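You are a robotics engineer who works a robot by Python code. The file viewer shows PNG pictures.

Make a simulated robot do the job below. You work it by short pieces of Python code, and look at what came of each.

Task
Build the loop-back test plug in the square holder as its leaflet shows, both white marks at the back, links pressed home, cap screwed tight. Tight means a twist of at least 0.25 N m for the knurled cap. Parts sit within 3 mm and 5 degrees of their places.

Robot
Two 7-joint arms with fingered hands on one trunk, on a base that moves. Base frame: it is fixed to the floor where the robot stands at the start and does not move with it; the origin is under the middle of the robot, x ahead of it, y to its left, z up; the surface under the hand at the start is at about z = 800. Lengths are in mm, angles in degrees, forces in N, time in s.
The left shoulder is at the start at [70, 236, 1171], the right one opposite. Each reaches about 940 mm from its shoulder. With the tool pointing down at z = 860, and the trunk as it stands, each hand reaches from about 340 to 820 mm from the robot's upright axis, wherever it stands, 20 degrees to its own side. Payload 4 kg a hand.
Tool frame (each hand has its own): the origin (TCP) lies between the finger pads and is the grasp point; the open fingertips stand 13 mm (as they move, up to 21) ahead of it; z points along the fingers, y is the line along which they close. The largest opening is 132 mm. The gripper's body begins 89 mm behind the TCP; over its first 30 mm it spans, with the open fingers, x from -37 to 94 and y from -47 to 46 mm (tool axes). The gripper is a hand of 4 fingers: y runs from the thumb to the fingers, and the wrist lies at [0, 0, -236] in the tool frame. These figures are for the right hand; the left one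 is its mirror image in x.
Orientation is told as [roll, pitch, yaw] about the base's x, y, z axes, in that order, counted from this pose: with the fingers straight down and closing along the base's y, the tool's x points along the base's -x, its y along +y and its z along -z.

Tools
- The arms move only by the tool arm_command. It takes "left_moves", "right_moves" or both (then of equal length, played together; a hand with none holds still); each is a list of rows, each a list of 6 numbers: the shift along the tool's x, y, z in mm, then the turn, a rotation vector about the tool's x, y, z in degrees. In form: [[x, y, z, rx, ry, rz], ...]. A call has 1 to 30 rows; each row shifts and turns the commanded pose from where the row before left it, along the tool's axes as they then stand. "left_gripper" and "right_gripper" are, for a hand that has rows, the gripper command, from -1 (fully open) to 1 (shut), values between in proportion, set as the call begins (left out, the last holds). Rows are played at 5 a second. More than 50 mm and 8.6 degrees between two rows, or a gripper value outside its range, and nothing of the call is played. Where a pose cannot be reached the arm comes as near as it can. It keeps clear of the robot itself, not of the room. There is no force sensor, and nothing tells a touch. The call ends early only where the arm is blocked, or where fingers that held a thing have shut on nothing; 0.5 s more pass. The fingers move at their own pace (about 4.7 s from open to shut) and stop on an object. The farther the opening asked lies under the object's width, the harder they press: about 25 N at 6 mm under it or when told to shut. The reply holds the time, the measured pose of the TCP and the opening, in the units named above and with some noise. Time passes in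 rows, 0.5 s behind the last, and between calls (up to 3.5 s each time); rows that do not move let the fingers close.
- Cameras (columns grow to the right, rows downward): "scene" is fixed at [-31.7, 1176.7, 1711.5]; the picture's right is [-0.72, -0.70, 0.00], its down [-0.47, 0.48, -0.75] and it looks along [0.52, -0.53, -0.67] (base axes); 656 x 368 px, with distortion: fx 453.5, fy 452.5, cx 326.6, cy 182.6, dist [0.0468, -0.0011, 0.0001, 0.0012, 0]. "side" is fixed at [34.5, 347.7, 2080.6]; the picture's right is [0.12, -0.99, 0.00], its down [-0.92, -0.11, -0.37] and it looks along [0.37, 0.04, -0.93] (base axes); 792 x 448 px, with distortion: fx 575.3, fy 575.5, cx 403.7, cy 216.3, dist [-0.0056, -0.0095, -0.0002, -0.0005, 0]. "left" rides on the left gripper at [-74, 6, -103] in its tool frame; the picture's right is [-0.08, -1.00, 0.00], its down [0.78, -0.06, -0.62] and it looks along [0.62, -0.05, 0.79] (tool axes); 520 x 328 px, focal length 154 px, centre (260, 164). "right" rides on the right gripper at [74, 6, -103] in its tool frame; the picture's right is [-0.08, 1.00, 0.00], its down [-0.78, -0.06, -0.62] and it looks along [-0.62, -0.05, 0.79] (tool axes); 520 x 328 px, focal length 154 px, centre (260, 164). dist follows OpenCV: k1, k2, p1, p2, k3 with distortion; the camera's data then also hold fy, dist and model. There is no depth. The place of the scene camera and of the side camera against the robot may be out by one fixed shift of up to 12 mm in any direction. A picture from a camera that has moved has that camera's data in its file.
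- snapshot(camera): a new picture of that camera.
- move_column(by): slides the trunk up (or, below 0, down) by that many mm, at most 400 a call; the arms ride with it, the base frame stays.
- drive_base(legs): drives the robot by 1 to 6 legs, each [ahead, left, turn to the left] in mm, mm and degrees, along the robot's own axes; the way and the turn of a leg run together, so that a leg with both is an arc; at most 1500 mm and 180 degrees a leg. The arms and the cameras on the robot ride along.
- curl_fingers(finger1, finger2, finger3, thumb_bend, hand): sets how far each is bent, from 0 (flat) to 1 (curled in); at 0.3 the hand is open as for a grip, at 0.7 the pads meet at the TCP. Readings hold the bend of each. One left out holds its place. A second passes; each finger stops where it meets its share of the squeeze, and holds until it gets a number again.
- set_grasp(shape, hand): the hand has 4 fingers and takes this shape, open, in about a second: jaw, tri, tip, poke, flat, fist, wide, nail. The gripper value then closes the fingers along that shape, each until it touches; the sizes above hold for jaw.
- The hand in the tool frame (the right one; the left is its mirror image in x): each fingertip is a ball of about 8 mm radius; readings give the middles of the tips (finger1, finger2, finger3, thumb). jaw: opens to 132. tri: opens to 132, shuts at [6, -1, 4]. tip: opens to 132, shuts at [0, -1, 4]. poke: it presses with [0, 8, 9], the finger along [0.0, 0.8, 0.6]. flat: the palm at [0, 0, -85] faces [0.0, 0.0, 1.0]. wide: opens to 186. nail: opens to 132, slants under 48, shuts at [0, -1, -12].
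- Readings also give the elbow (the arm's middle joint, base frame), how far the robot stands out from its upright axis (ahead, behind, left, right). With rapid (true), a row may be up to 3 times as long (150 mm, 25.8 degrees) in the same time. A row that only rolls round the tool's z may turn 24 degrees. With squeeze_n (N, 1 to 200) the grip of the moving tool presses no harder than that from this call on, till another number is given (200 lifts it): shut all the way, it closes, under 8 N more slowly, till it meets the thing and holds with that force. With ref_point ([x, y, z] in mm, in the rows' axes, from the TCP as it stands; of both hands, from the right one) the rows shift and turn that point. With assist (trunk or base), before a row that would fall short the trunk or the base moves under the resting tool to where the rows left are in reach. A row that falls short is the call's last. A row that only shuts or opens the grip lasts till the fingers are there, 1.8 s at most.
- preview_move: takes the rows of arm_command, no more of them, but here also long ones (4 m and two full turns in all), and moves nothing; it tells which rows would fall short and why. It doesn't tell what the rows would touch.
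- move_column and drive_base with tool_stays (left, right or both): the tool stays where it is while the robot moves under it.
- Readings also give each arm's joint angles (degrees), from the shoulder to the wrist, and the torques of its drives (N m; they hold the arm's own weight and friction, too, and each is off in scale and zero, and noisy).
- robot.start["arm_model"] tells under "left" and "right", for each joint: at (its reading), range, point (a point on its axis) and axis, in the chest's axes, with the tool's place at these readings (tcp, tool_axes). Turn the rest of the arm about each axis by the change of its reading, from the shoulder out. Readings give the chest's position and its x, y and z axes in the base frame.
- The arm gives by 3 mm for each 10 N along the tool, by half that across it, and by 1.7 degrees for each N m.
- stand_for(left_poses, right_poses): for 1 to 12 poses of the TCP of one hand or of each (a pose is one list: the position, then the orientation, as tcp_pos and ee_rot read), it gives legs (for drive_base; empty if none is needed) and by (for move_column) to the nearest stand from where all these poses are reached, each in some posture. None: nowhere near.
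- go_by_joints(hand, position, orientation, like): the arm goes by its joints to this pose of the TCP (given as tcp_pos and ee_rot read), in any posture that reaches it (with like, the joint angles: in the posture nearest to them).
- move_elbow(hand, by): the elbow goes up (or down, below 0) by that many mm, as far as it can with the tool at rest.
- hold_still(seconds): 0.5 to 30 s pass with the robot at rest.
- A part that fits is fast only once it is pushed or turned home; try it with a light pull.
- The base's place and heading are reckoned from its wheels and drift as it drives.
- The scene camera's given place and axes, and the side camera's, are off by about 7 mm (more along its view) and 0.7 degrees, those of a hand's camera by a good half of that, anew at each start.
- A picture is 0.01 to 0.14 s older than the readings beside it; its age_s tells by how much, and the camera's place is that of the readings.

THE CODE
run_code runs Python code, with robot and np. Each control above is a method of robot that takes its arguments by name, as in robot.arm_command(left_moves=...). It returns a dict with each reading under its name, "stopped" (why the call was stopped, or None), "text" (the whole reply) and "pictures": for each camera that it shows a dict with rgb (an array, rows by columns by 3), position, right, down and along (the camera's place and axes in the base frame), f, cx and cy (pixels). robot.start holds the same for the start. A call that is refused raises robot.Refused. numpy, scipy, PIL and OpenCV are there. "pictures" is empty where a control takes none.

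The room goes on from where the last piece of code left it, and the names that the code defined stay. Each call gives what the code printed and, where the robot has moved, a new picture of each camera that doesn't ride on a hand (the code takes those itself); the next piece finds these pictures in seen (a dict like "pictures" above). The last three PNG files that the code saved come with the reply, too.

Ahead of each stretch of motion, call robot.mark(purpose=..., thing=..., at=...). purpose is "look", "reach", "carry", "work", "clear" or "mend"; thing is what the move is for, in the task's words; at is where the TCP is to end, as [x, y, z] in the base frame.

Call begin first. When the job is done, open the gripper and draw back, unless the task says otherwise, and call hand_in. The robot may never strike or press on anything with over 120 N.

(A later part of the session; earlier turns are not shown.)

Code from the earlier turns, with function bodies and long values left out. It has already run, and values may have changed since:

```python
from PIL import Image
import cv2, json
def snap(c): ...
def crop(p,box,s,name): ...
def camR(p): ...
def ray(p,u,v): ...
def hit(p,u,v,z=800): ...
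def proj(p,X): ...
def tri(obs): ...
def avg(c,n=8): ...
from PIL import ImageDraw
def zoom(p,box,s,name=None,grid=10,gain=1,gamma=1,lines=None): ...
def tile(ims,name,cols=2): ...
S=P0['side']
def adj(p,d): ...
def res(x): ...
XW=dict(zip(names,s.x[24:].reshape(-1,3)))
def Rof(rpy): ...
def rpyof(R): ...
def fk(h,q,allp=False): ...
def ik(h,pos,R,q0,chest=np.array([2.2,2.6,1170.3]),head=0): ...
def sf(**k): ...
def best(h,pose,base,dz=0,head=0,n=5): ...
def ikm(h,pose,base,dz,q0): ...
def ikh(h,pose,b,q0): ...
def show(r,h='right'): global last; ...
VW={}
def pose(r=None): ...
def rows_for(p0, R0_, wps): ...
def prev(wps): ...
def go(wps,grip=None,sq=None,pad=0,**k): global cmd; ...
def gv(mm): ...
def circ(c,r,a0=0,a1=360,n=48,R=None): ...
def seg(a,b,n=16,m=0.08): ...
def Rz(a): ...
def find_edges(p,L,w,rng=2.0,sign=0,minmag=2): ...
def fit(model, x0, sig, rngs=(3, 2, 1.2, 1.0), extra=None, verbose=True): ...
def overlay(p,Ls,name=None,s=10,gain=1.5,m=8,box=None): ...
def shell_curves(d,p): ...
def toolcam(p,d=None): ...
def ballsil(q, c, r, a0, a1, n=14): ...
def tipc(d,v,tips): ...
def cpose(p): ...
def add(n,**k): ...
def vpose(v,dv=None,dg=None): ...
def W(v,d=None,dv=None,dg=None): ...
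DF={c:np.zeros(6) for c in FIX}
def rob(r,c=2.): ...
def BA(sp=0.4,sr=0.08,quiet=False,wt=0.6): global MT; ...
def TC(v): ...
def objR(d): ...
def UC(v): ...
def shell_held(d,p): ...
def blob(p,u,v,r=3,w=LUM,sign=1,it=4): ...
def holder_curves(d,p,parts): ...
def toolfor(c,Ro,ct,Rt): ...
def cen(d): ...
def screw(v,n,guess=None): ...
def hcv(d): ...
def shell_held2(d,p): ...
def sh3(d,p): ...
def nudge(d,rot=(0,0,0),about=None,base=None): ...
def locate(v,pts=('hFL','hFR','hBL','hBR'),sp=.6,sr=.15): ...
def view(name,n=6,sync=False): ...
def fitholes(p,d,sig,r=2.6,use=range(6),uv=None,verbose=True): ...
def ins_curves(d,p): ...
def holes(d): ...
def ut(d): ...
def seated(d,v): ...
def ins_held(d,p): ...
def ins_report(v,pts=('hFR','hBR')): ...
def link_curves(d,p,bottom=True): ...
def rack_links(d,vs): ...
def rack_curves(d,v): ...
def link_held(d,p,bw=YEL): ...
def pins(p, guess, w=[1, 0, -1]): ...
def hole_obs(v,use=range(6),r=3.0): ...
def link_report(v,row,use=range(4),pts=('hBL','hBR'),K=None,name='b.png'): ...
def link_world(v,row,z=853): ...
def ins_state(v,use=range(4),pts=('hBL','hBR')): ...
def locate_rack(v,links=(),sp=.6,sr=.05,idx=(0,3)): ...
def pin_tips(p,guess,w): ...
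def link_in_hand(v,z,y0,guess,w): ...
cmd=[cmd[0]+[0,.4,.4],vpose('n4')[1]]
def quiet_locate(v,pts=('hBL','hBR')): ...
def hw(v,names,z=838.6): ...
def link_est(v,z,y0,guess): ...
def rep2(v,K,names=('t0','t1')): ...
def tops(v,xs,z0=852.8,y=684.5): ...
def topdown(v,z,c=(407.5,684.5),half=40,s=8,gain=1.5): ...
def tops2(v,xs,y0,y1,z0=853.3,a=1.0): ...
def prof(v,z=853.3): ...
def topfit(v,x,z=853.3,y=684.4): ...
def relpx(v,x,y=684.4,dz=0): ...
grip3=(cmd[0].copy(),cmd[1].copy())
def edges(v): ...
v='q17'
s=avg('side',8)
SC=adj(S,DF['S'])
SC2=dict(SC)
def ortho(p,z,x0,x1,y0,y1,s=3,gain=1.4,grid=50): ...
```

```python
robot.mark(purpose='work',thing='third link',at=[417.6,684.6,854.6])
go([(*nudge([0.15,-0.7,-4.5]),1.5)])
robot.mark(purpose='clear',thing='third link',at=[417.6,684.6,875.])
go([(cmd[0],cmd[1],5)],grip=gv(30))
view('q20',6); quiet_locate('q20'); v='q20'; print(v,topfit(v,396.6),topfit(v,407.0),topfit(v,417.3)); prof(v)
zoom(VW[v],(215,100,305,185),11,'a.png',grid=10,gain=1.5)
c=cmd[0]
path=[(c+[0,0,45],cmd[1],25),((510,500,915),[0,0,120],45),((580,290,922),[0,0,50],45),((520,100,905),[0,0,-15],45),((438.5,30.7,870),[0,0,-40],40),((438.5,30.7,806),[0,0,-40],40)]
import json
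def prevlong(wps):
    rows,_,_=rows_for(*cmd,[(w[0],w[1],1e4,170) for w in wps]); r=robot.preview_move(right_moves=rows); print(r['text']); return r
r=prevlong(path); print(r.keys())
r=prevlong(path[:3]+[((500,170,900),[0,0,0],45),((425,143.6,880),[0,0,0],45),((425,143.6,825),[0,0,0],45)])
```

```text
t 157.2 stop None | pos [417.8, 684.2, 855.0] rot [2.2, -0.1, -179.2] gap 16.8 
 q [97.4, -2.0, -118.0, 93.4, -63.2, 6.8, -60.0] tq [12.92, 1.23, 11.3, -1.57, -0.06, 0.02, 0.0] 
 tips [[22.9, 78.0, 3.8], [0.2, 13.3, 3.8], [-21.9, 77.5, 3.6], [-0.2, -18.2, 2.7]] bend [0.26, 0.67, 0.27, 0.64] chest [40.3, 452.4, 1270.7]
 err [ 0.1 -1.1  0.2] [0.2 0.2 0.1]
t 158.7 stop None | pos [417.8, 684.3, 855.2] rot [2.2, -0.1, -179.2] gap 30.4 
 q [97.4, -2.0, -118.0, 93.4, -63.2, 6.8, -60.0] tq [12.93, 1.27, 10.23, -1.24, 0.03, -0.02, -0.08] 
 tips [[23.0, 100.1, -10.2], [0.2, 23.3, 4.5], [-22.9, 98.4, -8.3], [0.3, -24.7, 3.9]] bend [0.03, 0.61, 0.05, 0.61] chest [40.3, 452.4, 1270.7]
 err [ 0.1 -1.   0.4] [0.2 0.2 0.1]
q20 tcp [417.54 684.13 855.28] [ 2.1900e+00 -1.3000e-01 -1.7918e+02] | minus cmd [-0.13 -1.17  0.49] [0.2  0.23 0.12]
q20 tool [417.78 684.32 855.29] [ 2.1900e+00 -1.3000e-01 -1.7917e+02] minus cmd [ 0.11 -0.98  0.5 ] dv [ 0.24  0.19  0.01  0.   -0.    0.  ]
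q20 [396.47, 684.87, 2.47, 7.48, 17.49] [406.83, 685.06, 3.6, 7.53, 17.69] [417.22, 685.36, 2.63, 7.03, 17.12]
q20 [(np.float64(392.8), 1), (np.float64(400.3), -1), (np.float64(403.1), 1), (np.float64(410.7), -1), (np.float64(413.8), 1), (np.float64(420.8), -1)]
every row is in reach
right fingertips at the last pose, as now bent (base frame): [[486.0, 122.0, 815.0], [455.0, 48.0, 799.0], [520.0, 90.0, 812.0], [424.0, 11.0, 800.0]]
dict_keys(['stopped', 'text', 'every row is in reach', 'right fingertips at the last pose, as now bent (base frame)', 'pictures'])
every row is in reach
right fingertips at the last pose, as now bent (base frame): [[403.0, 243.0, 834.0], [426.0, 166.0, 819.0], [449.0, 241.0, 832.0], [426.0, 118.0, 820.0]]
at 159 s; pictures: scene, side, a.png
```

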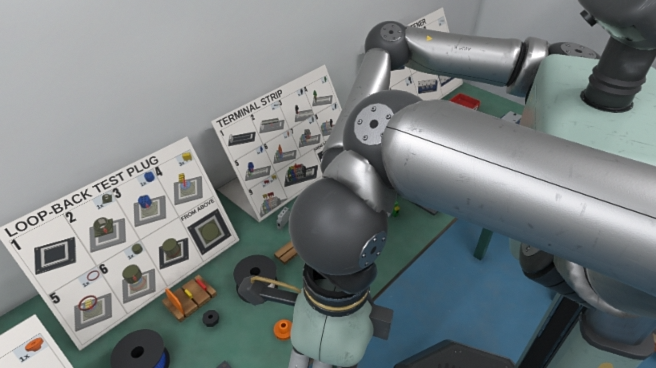

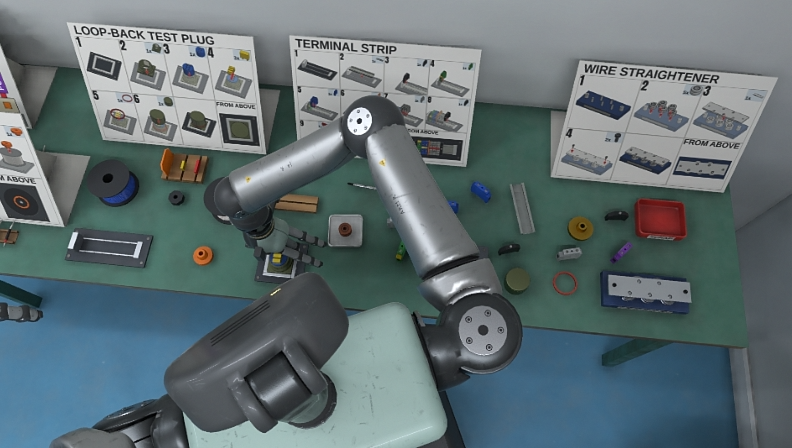

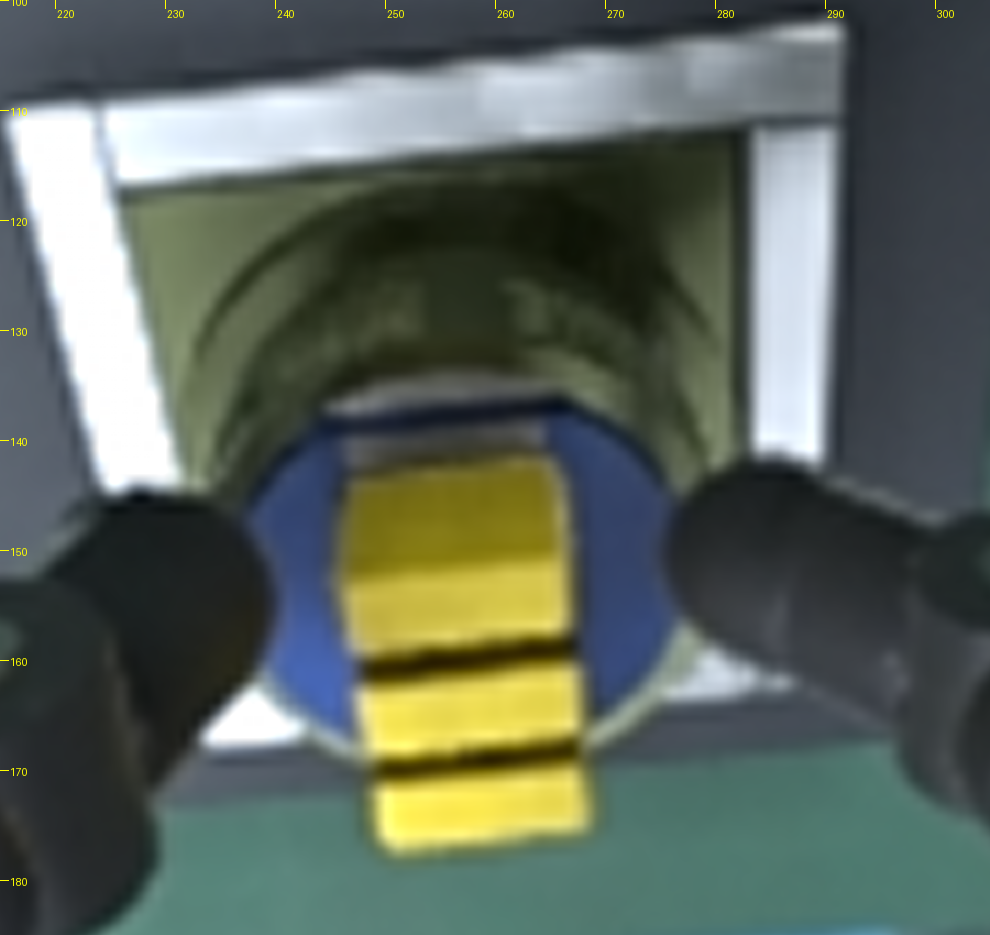

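```python
robot.mark(purpose='reach',thing='O-ring',at=[438.5,30.7,806.])
c=cmd[0].copy()
go([(c+[0,0,24],cmd[1],12),(c+[12,-15,48],[0,0,173],30,8.5),((455,620,912),[0,0,156],35,8.55)])
view('r0',6); quiet_locate('r0',pts=('hFL','hFR','hBL','hBR'))
show(robot.set_grasp(shape='nail',hand='right'))
path=[((515,490,918),[0,0,114],45,8.5),((580,290,925),[0,0,47],45,8.5),((520,100,905),[0,0,-12],45,8.5),((446,37,880),[0,0,-38],30,8.5),((438.5,30.7,866),[0,0,-40],10)]
prev(path)
go(path,grip=gv(67),sq=5)
view('r1',8)
Image.fromarray(VW['r0']['rgb']).resize((1040,656),Image.BICUBIC).save('a.png')
zoom(VW['r1'],(100,30,460,260),4,'b.png',grid=20,gain=1.5)
```

```text
t 160.6 stop None | pos [454.2, 619.6, 912.0] rot [0.0, 0.0, 156.2] gap 30.5 
 q [102.3, 13.9, -113.1, 107.8, -67.2, 5.2, -37.6] tq [12.58, 1.11, 10.87, -1.24, 0.01, 0.03, -0.1] 
 tips [[23.5, 101.0, -11.7], [0.2, 23.3, 4.5], [-22.9, 102.0, -12.3], [0.3, -24.7, 3.9]] bend [0.02, 0.61, 0.02, 0.61] chest [40.2, 452.4, 1270.6]
 err [-0.8 -0.4  0. ] [0.  0.  0.2]
r0 tcp [453.62 619.76 912.27] [-1.0000e-02 -2.0000e-02  1.5615e+02] | minus cmd [-1.38 -0.24  0.27] [0.01 0.01 0.15]
r0 tool [454.69 619.78 911.65] [-2.0000e-02 -0.0000e+00  1.5611e+02] minus cmd [-0.31 -0.22 -0.35] dv [ 1.07  0.02 -0.62  0.   -0.02 -0.04]
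t 161.5 stop None | pos [454.4, 620.8, 911.5] rot [0.0, -0.1, 156.3] gap 131.8 
 q [102.3, 14.0, -113.1, 107.8, -67.3, 5.2, -37.7] tq [12.68, 1.55, 11.09, -0.42, 0.09, -0.12, -0.13] 
 tips [[23.5, 101.0, -11.7], [0.4, 73.2, 6.6], [-22.9, 102.0, -12.3], [-0.2, -72.0, 5.4]] bend [0.02, 0.31, 0.02, 0.32] chest [40.5, 451.8, 1270.6]
26 rows: every row is in reach
right fingertips at the last pose, as now bent (base frame): [[487.0, 122.0, 876.0], [486.0, 86.0, 859.0], [523.0, 94.0, 877.0], [393.0, -26.0, 859.0]]
t 167.9 stop None | pos [438.7, 30.9, 863.6] rot [-0.1, 0.1, -39.9] gap 66.5 
 q [73.4, 120.1, -101.6, 124.0, -63.7, -6.9, 67.2] tq [-1.94, 4.85, 10.07, 0.44, 0.1, 0.03, -0.07] 
 tips [[23.0, 102.3, -12.5], [-0.3, 40.4, 2.5], [-23.9, 102.9, -11.7], [-0.1, -42.4, -0.7]] bend [0.01, 0.51, 0.01, 0.44] chest [38.1, 448.8, 1270.3]
 err [ 0.2  0.2 -2.4] [-0.01  0.14  0.1 ]
r1 tcp [439.11  30.95 864.06] [ -0.04   0.19 -39.87] | minus cmd [ 0.61  0.25 -1.94] [0.09 0.18 0.13]
at 168 s; pictures: scene, side, a.png, b.png
```

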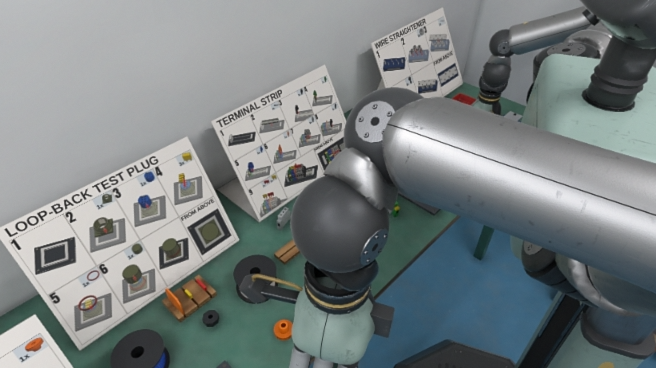

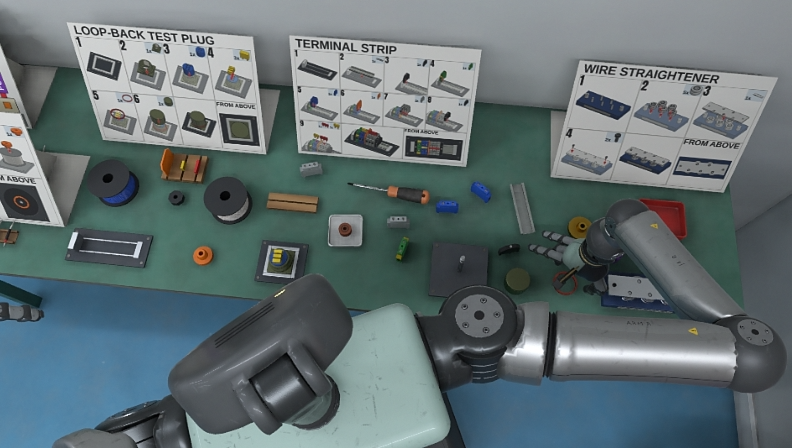

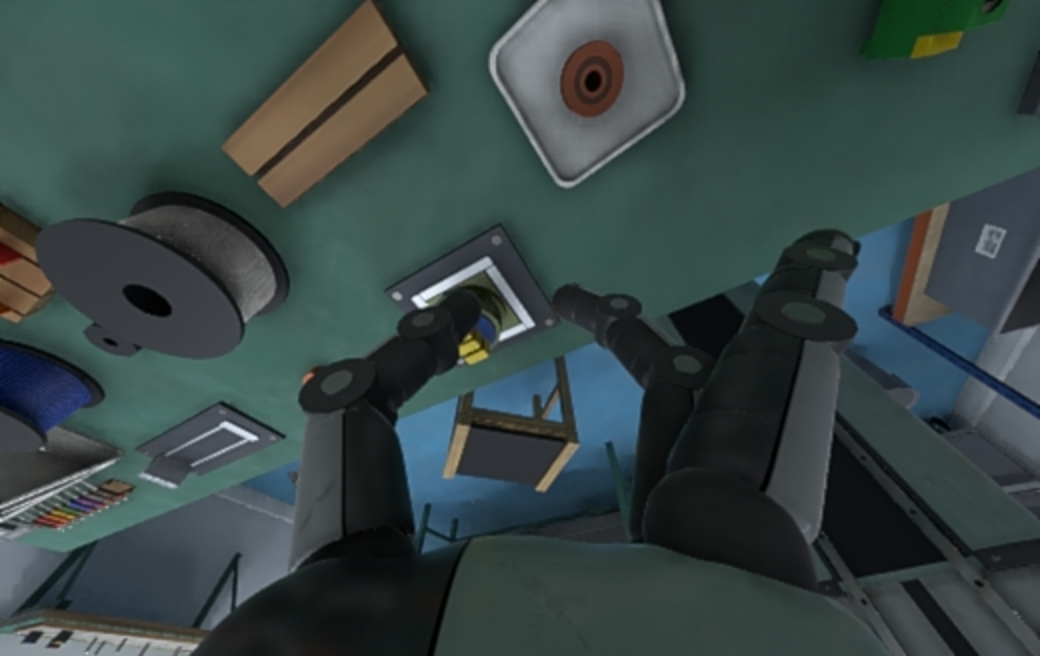

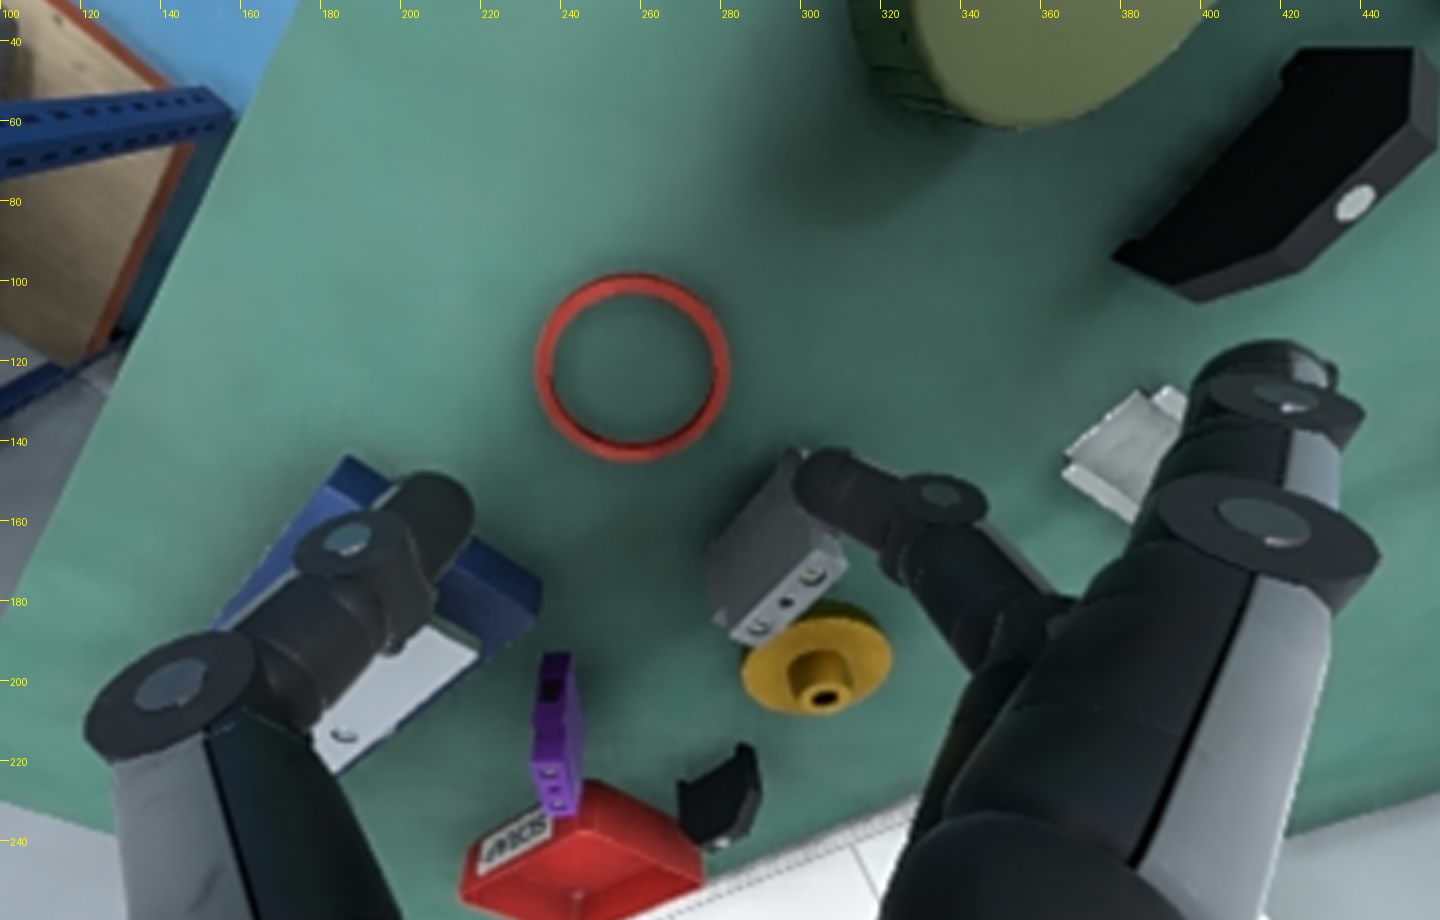

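```python
tile([zoom(VW['r1'],(225,90,290,155),10,None,grid=10,gain=1.5),zoom(VW['r1'],(160,135,225,200),10,None,grid=10,gain=2.5,gamma=.8),zoom(VW['r1'],(290,125,355,190),10,None,grid=10,gain=2.5,gamma=.8),zoom(VW['r1'],(385,105,450,170),10,None,grid=10,gain=2.5,gamma=.8)],'a.png')
l=avg('left',6); zoom(l,(0,0,520,328),2.6,'b.png',grid=50,gain=1.8,gamma=.8)
print(last['text'])
```

```text
time: 167.9
left_tcp_pos: [126.4, 999.3, 1221.5]
left_ee_rot: [-0.2, 0.1, 26.0]
left_finger_gap: 131.6
left_shape: jaw
left_bend: [0.3, 0.3, 0.3, 0.3]
left_fingertips: [[-22.2, 73.9, 4.8], [0.3, 73.5, 4.9], [22.8, 73.7, 5.4], [-0.3, -75.9, 4.2]]
left_joint angles: [17.9, 136.0, -2.3, 120.2, -81.4, 47.2, -154.6]
left_joint torques: [5.55, 18.13, 7.83, -4.36, -0.02, -0.09, 0.01]
left_elbow: [-150.1, 890.1, 1515.0]
right_tcp_pos: [438.7, 30.9, 863.6]
right_ee_rot: [-0.1, 0.1, -39.9]
right_finger_gap: 66.5
right_shape: nail
right_bend: [0.01, 0.51, 0.01, 0.44]
right_fingertips: [[23.0, 102.3, -12.5], [-0.3, 40.4, 2.5], [-23.9, 102.9, -11.7], [-0.1, -42.4, -0.7]]
right_joint angles: [73.4, 120.1, -101.6, 124.0, -63.7, -6.9, 67.2]
right_joint torques: [-1.94, 4.85, 10.07, 0.44, 0.1, 0.03, -0.07]
right_elbow: [213.7, -79.5, 1305.8]
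right joints allow a turn about the tool's z of: [100.0, -240.0]
trunk travel left (down, up): [-750.0, 190.0]
robot x, y, heading: [39.5, 447.8, 25.8]
stands out: [422.0, 288.0, 558.0, 618.0]
chest position: [38.1, 448.8, 1270.3]
chest axes: [[0.8987, 0.4386, -0.0008], [-0.4386, 0.8987, 0.0004], [0.0009, 0.0, 1.0]]
at 168 s; pictures: a.png, b.png
```

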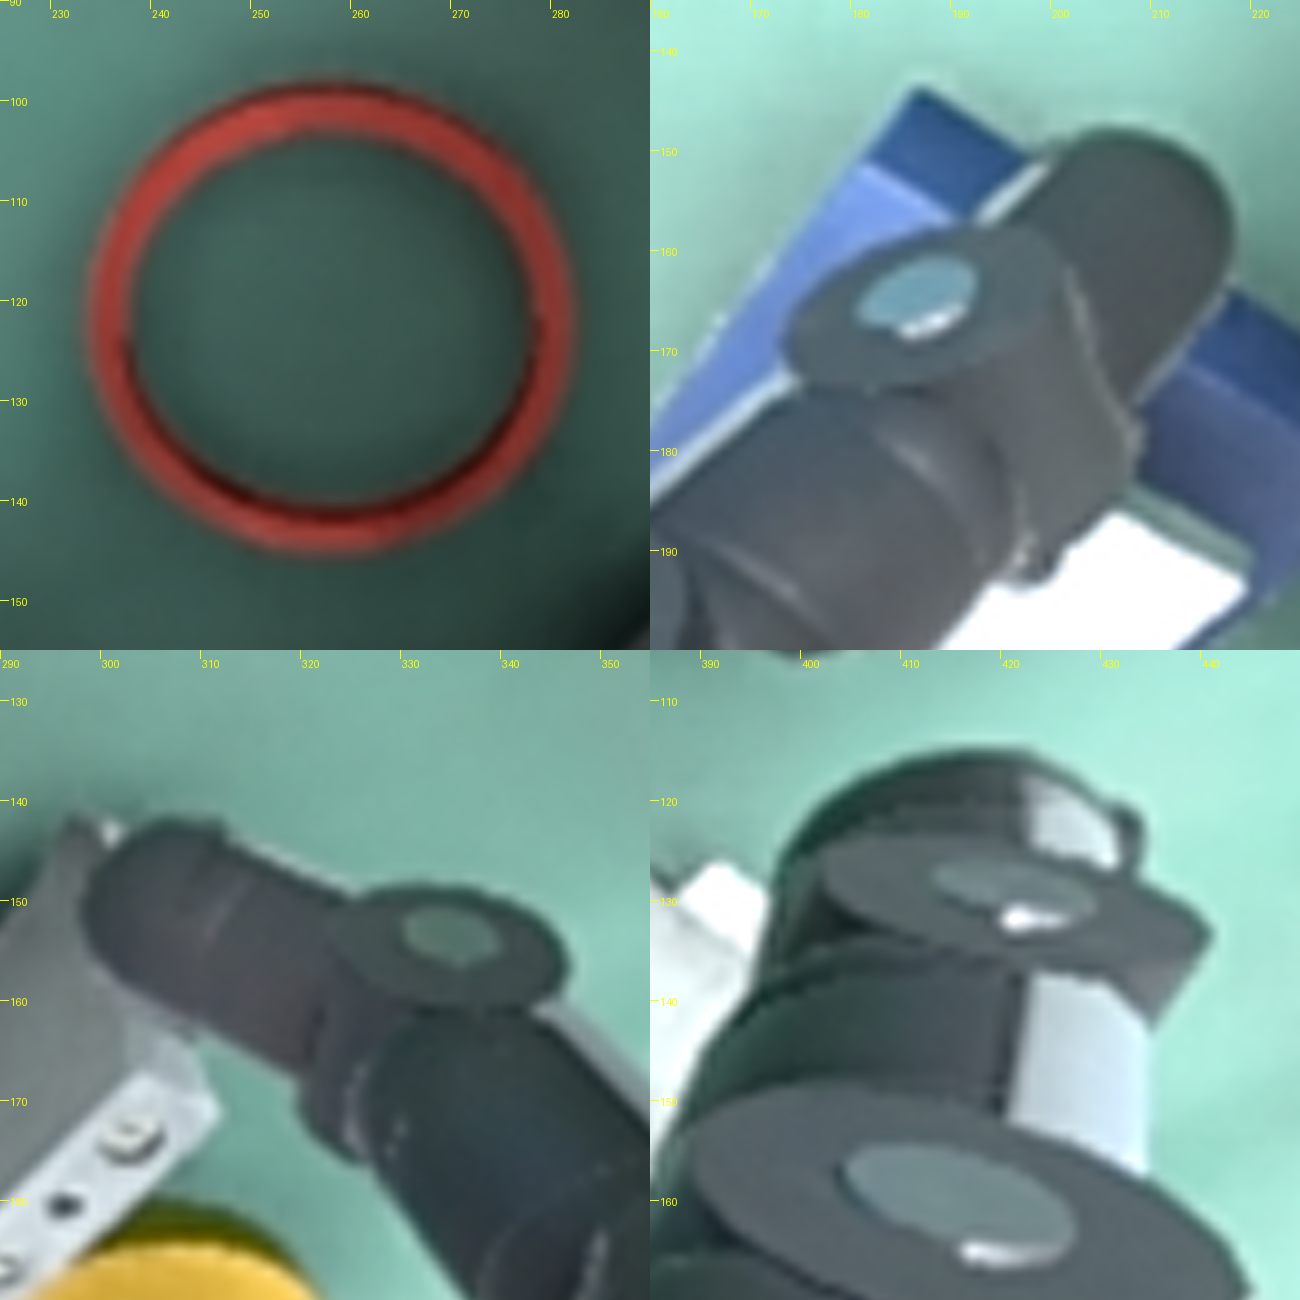

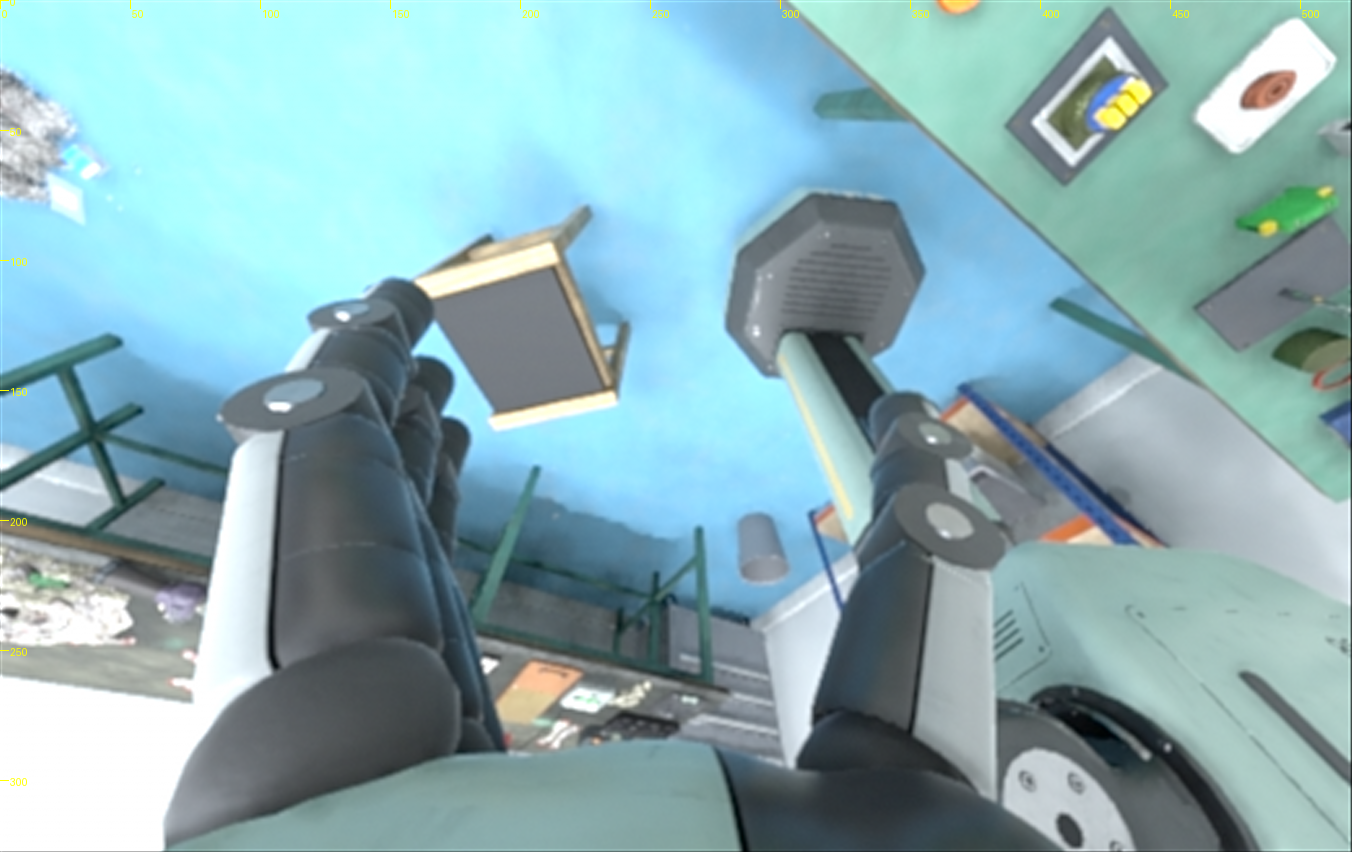

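```python
RED=np.array([1,-1,0.])
def ring_curves(d,p,yaw=-40):
    c=cen(d);R=objR(dict(d,a=yaw))  # local -x points to the camera side
    return [(p,circ(c,d['ro'],-88,88,50,R),[0,1,0],0),(p,circ(c,d['ri'],95,265,50,R),[1,0,0],0),
            (p,circ(c,d['ro'],120,240,30,R),[1,0,0],0),(p,circ(c,d['ri'],-50,50,30,R),[1,0,0],0),
            (p,circ(c-R@[0,0,d['h']],d['ri'],-50,50,30,R),[0,1,0],0),(p,circ(c-R@[0,0,d['h']],d['ro'],120,240,30,R),[0,1,0],0)]
p=W('r1')
RG=fit(lambda d:ring_curves(d,p),dict(x=438.5,y=30.7,z=804.7,ro=28.5,ri=23.8,h=3),dict(x=3,y=3,ro=1,ri=1,h=1),rngs=(2.5,1.5,1,.8))
zoom(p,(225,90,290,155),14,'a.png',grid=10,gain=1.5,lines=[c[1] for c in ring_curves(RG,p)])
# fingers rectified on the tool plane x=x0
def rect(v,x0=0,s=9,y0=-85,y1=85,z0=-45,z1=25,gain=2.5):
    q=TC(v); Y,Z=np.meshgrid(np.arange(y0,y1,1/s),np.arange(z0,z1,1/s))
    uv=proj(q,np.stack([0*Y.ravel()+x0,Y.ravel(),Z.ravel()],1)).astype(np.float32).reshape(*Y.shape,2)
    a=np.clip(cv2.remap(q['f32'],uv[...,0],uv[...,1],cv2.INTER_CUBIC)*gain,0,255); im=Image.fromarray((255*(a/255)**.8).astype(np.uint8)); d=ImageDraw.Draw(im)
    for y in range(-80,81,10): d.text(((y-y0)*s,2),str(y),fill='yellow'); d.line([((y-y0)*s,12),((y-y0)*s,20)],fill='yellow')
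    for z in range(-40,21,10): d.text((12,(z-z0)*s-5),str(z),fill='yellow'); d.line([(0,(z-z0)*s),(10,(z-z0)*s)],fill='yellow')
    for t in VW[v]['tips'][[1,3]]:
        u,w=(t[1]-y0)*s,(t[2]-z0)*s; d.ellipse([u-3,w-3,u+3,w+3],fill='red')
    return im
tile([rect('r1'),rect('p4')],'b.png',cols=1)
```

```text
x=438.16±0.05 y=31.81±0.04 ro=26.70±0.05 ri=23.18±0.04 h=3.81±0.18
  curves: [(37, 0.29), (50, 0.1), (27, 0.08), (30, 0.2), (30, 0.09), (27, 0.32)]
at 168 s; pictures: a.png, b.png
```

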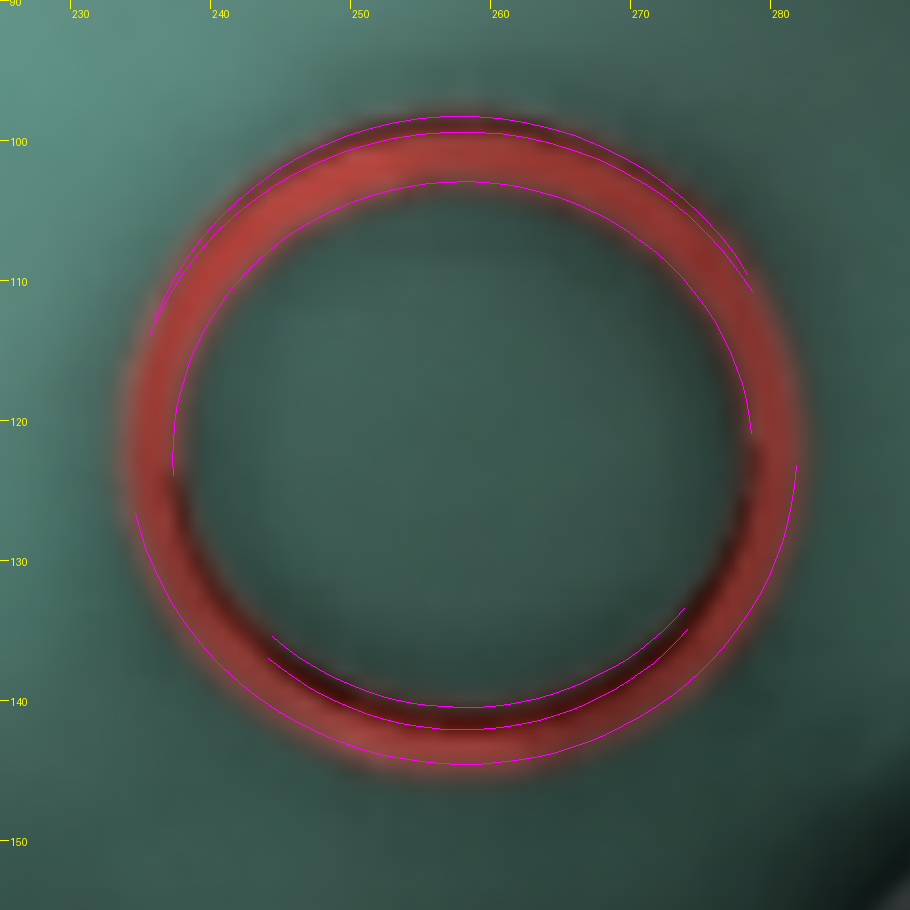

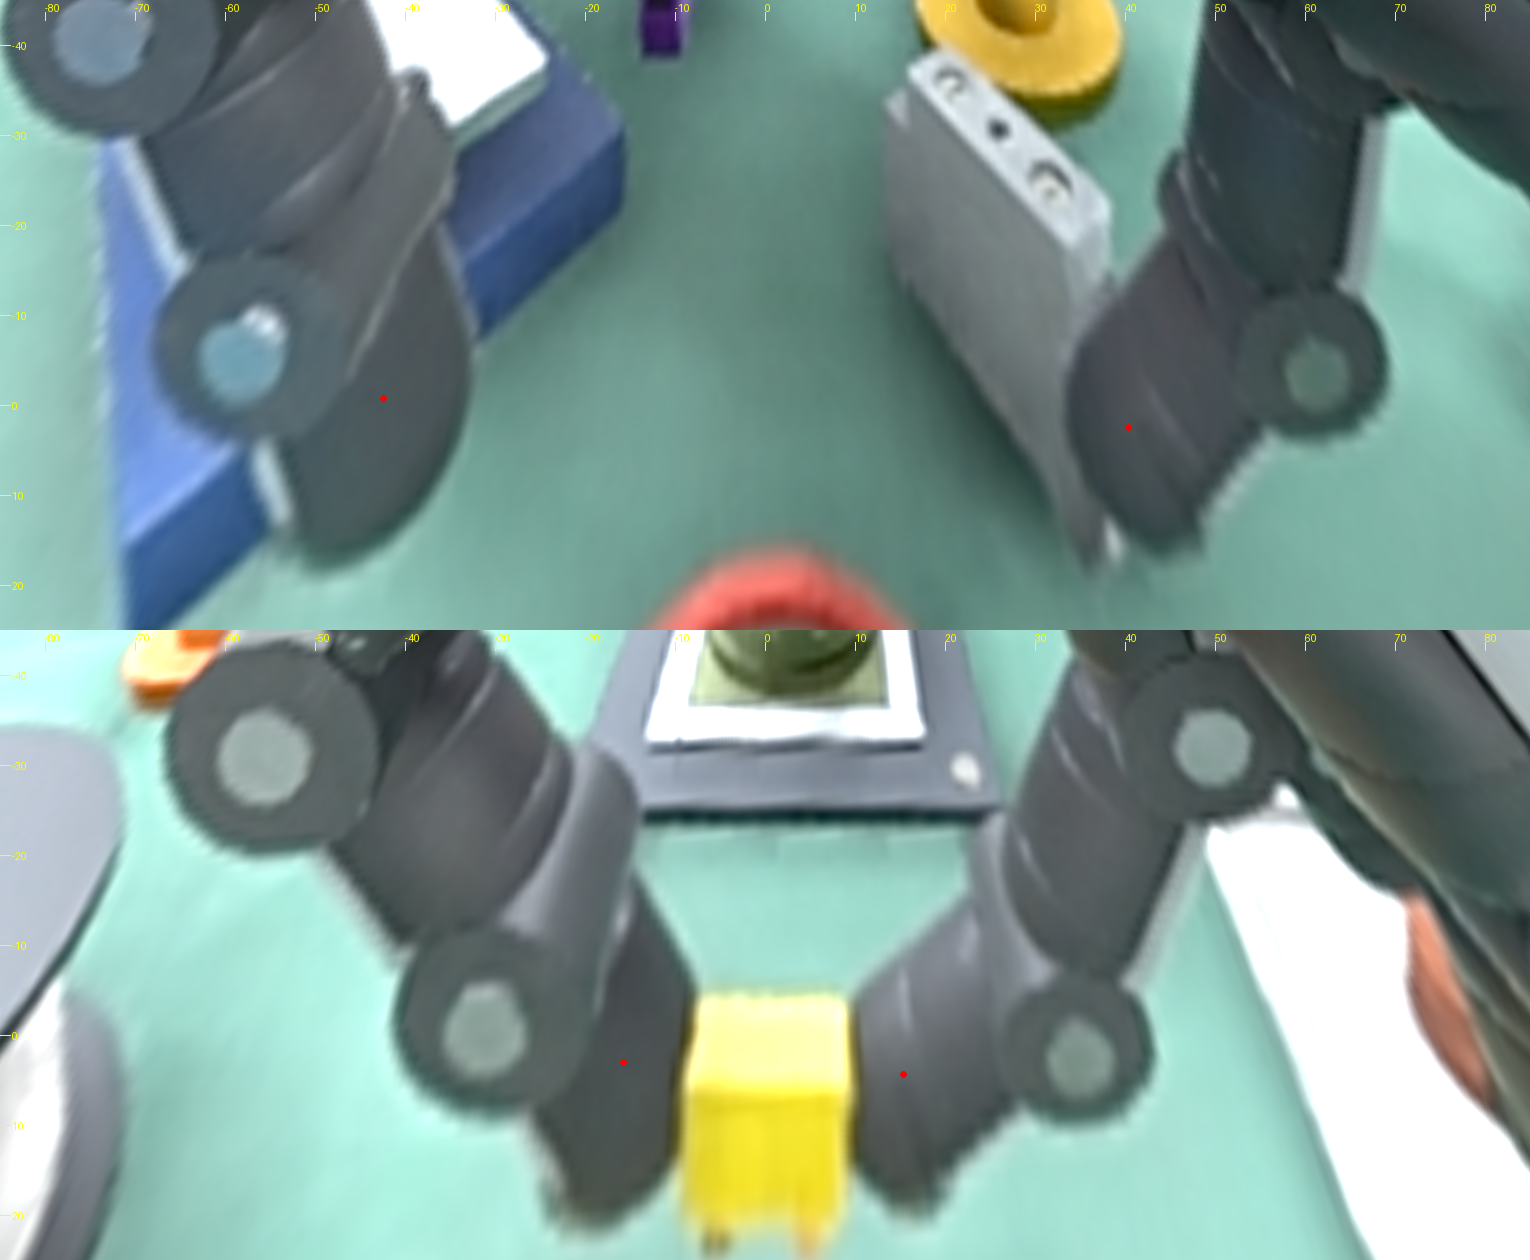

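```python
p=W('r1'); t,R=vpose('r1'); c=cen(RG)
for n,(u,v,z) in dict(grey_foot=(297,142,801.5),grey_step=(303,142,830),grey_top1=(306,164.5,845),grey_top2=(311.5,170.5,845),str_foot=(187,143.5,801.5),str_top=(181.5,151,825),black_foot=(378,94,801.5),black_top=(400,105,828),rail=(365,146,808),cap_foot=(316,50,801.5)).items():
    X=hit(p,u,v,z); print(n,X.round(0),'tool',(R.T@(X-c))[:2].round(0))
```

```text
grey_foot [490.  49. 802.] tool [-29.  46.]
grey_step [476.  59. 830.] tool [-12.  45.]
grey_top1 [491.  49. 845.] tool [-29.  47.]
grey_top2 [502.  49. 845.] tool [-38.  54.]
str_foot [395. -51. 802.] tool [-20. -91.]
str_top [395. -45. 825.] tool [-16. -87.]
black_foot [501. 141. 802.] tool [ 21. 124.]
black_top [506. 142. 828.] tool [ 19. 129.]
rail [548. 106. 808.] tool [-37. 127.]
cap_foot [426. 115. 802.] tool [63. 56.]
at 168 s; pictures: none, as the robot has not moved
```

```python
go([(*nudge([-0.7,1.1,-36],rot=(0,0,2)),12),(*nudge([-0.7,1.1,-47],rot=(0,0,2)),5)],grip=gv(62),sq=5)
view('r2',8)
p=W('r2'); RG2=fit(lambda d:ring_curves(d,p,-38),dict(RG),dict(x=3,y=3,z=3),rngs=(2.5,1.5,1,.8))
t,R=vpose('r2'); print('ring top centre in tool',(R.T@(cen(RG2)-t)).round(2))
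zoom(p,(180,100,350,200),8,'a.png',grid=10,gain=1.8,gamma=.85)
```

```text
t 169.8 stop None | pos [438.3, 32.5, 817.8] rot [-0.1, 0.4, -38.0] gap 62.4 
 q [73.7, 115.7, -110.8, 119.9, -55.4, -10.2, 63.6] tq [-1.29, 5.31, 8.36, 1.99, 0.15, 0.0, 0.02] 
 tips [[23.0, 102.3, -12.5], [0.4, 39.6, -0.9], [-23.2, 101.9, -12.2], [-0.2, -39.2, -3.5]] bend [0.01, 0.52, 0.02, 0.42] chest [38.2, 448.7, 1270.4]
 err [ 0.5  0.7 -1.2] [0.17 0.38 0.  ]
r2 tcp [438.35  32.43 817.71] [ -0.11   0.39 -38.04] | minus cmd [ 0.55  0.63 -1.29] [ 0.15  0.38 -0.04]
x=438.59±0.05 y=32.85±0.05 z=805.43±0.11
  curves: [(40, 0.49), (50, 0.21), (30, 0.1), (30, 0.08), (30, 0.09), (30, 0.2)]
ring top centre in tool [-0.02  0.51 12.28]
at 170 s; pictures: scene, side, a.png
```

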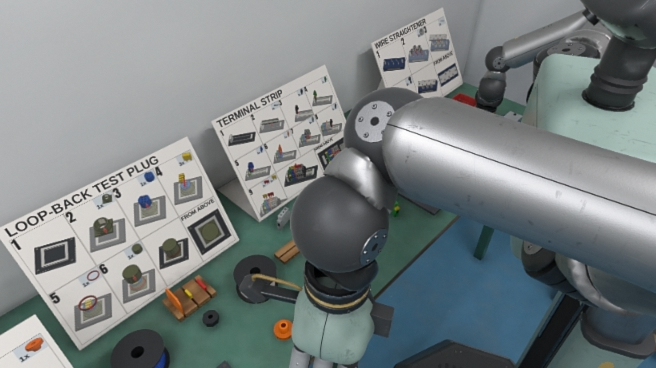

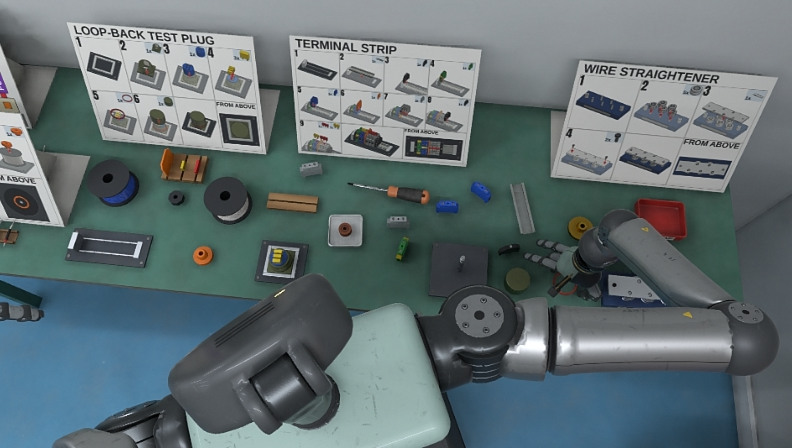

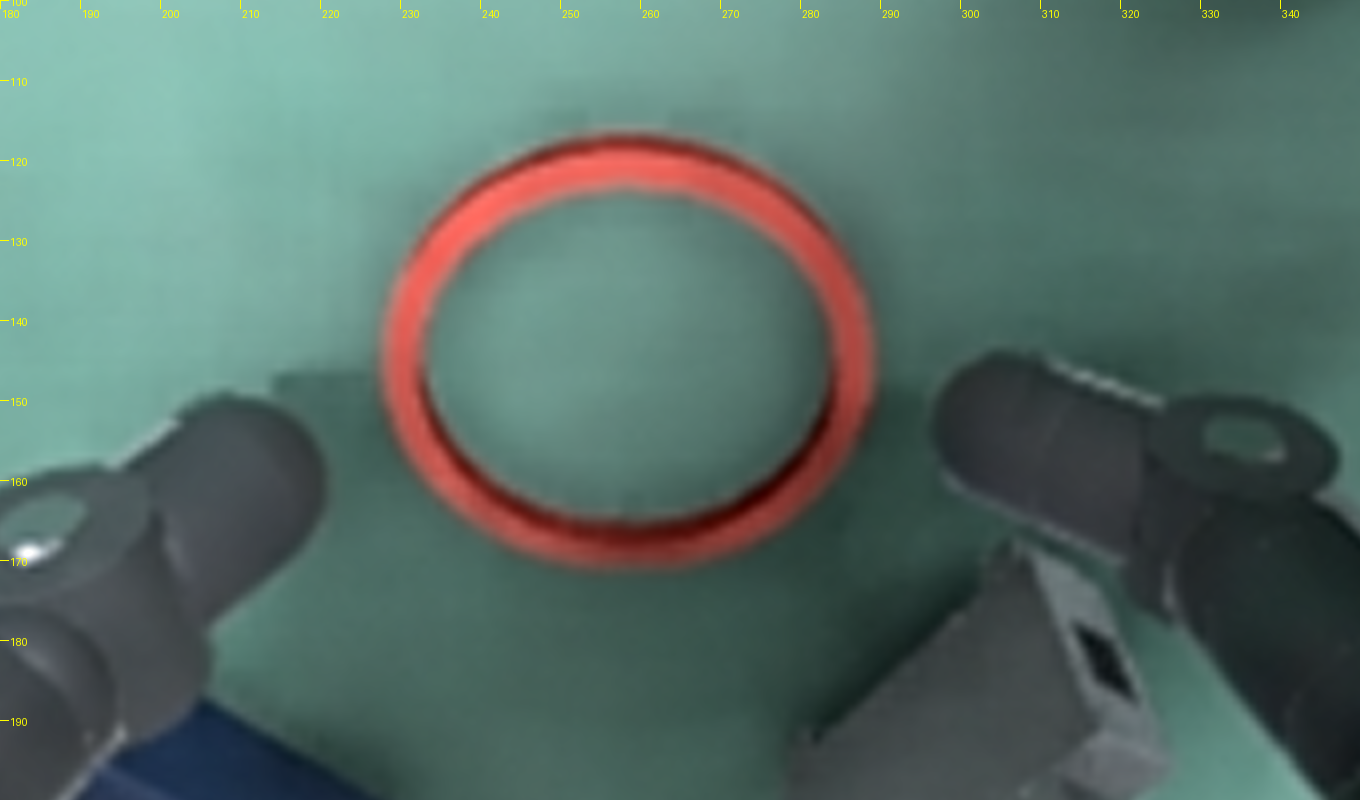

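```python
go([(*nudge([0,0,-3]),1.5),(*nudge([0,0,-10]),2.5)],grip=gv(56),sq=5)
view('r3',8)
p=W('r3'); RG3=fit(lambda d:ring_curves(d,p,-38),dict(RG2),dict(x=3,y=3,z=3),rngs=(2.5,1.5,1,.8))
t,R=vpose('r3'); print('ring top centre in tool',(R.T@(cen(RG3)-t)).round(2))
zoom(p,(180,100,350,200),8,'a.png',grid=10,gain=1.8,gamma=.85)
rect('r3').save('b.png')
```

```text
t 171.1 stop None | pos [440.1, 32.2, 807.9] rot [-0.1, 0.4, -38.0] gap 56.2 
 q [73.4, 114.5, -112.6, 118.9, -53.3, -10.7, 63.4] tq [-1.43, 5.49, 8.98, 1.01, 0.03, 0.01, -0.04] 
 tips [[23.0, 101.4, -10.6], [0.1, 35.3, -5.1], [-23.2, 101.9, -12.2], [0.2, -36.8, -7.1]] bend [0.02, 0.56, 0.01, 0.42] chest [38.3, 448.8, 1270.4]
 err [ 2.3  0.4 -1.1] [0.17 0.38 0.  ]
r3 tcp [438.99  32.43 807.53] [ -0.1    0.38 -38.03] | minus cmd [ 1.19  0.63 -1.47] [ 0.15  0.36 -0.03]
x=438.69±0.05 y=31.92±0.05 z=805.44±0.10
  curves: [(43, 0.4), (50, 0.21), (30, 0.1), (30, 0.11), (30, 0.1), (30, 0.1)]
ring top centre in tool [-0.1  -0.58  2.09]
at 171 s; pictures: scene, side, a.png, b.png
```

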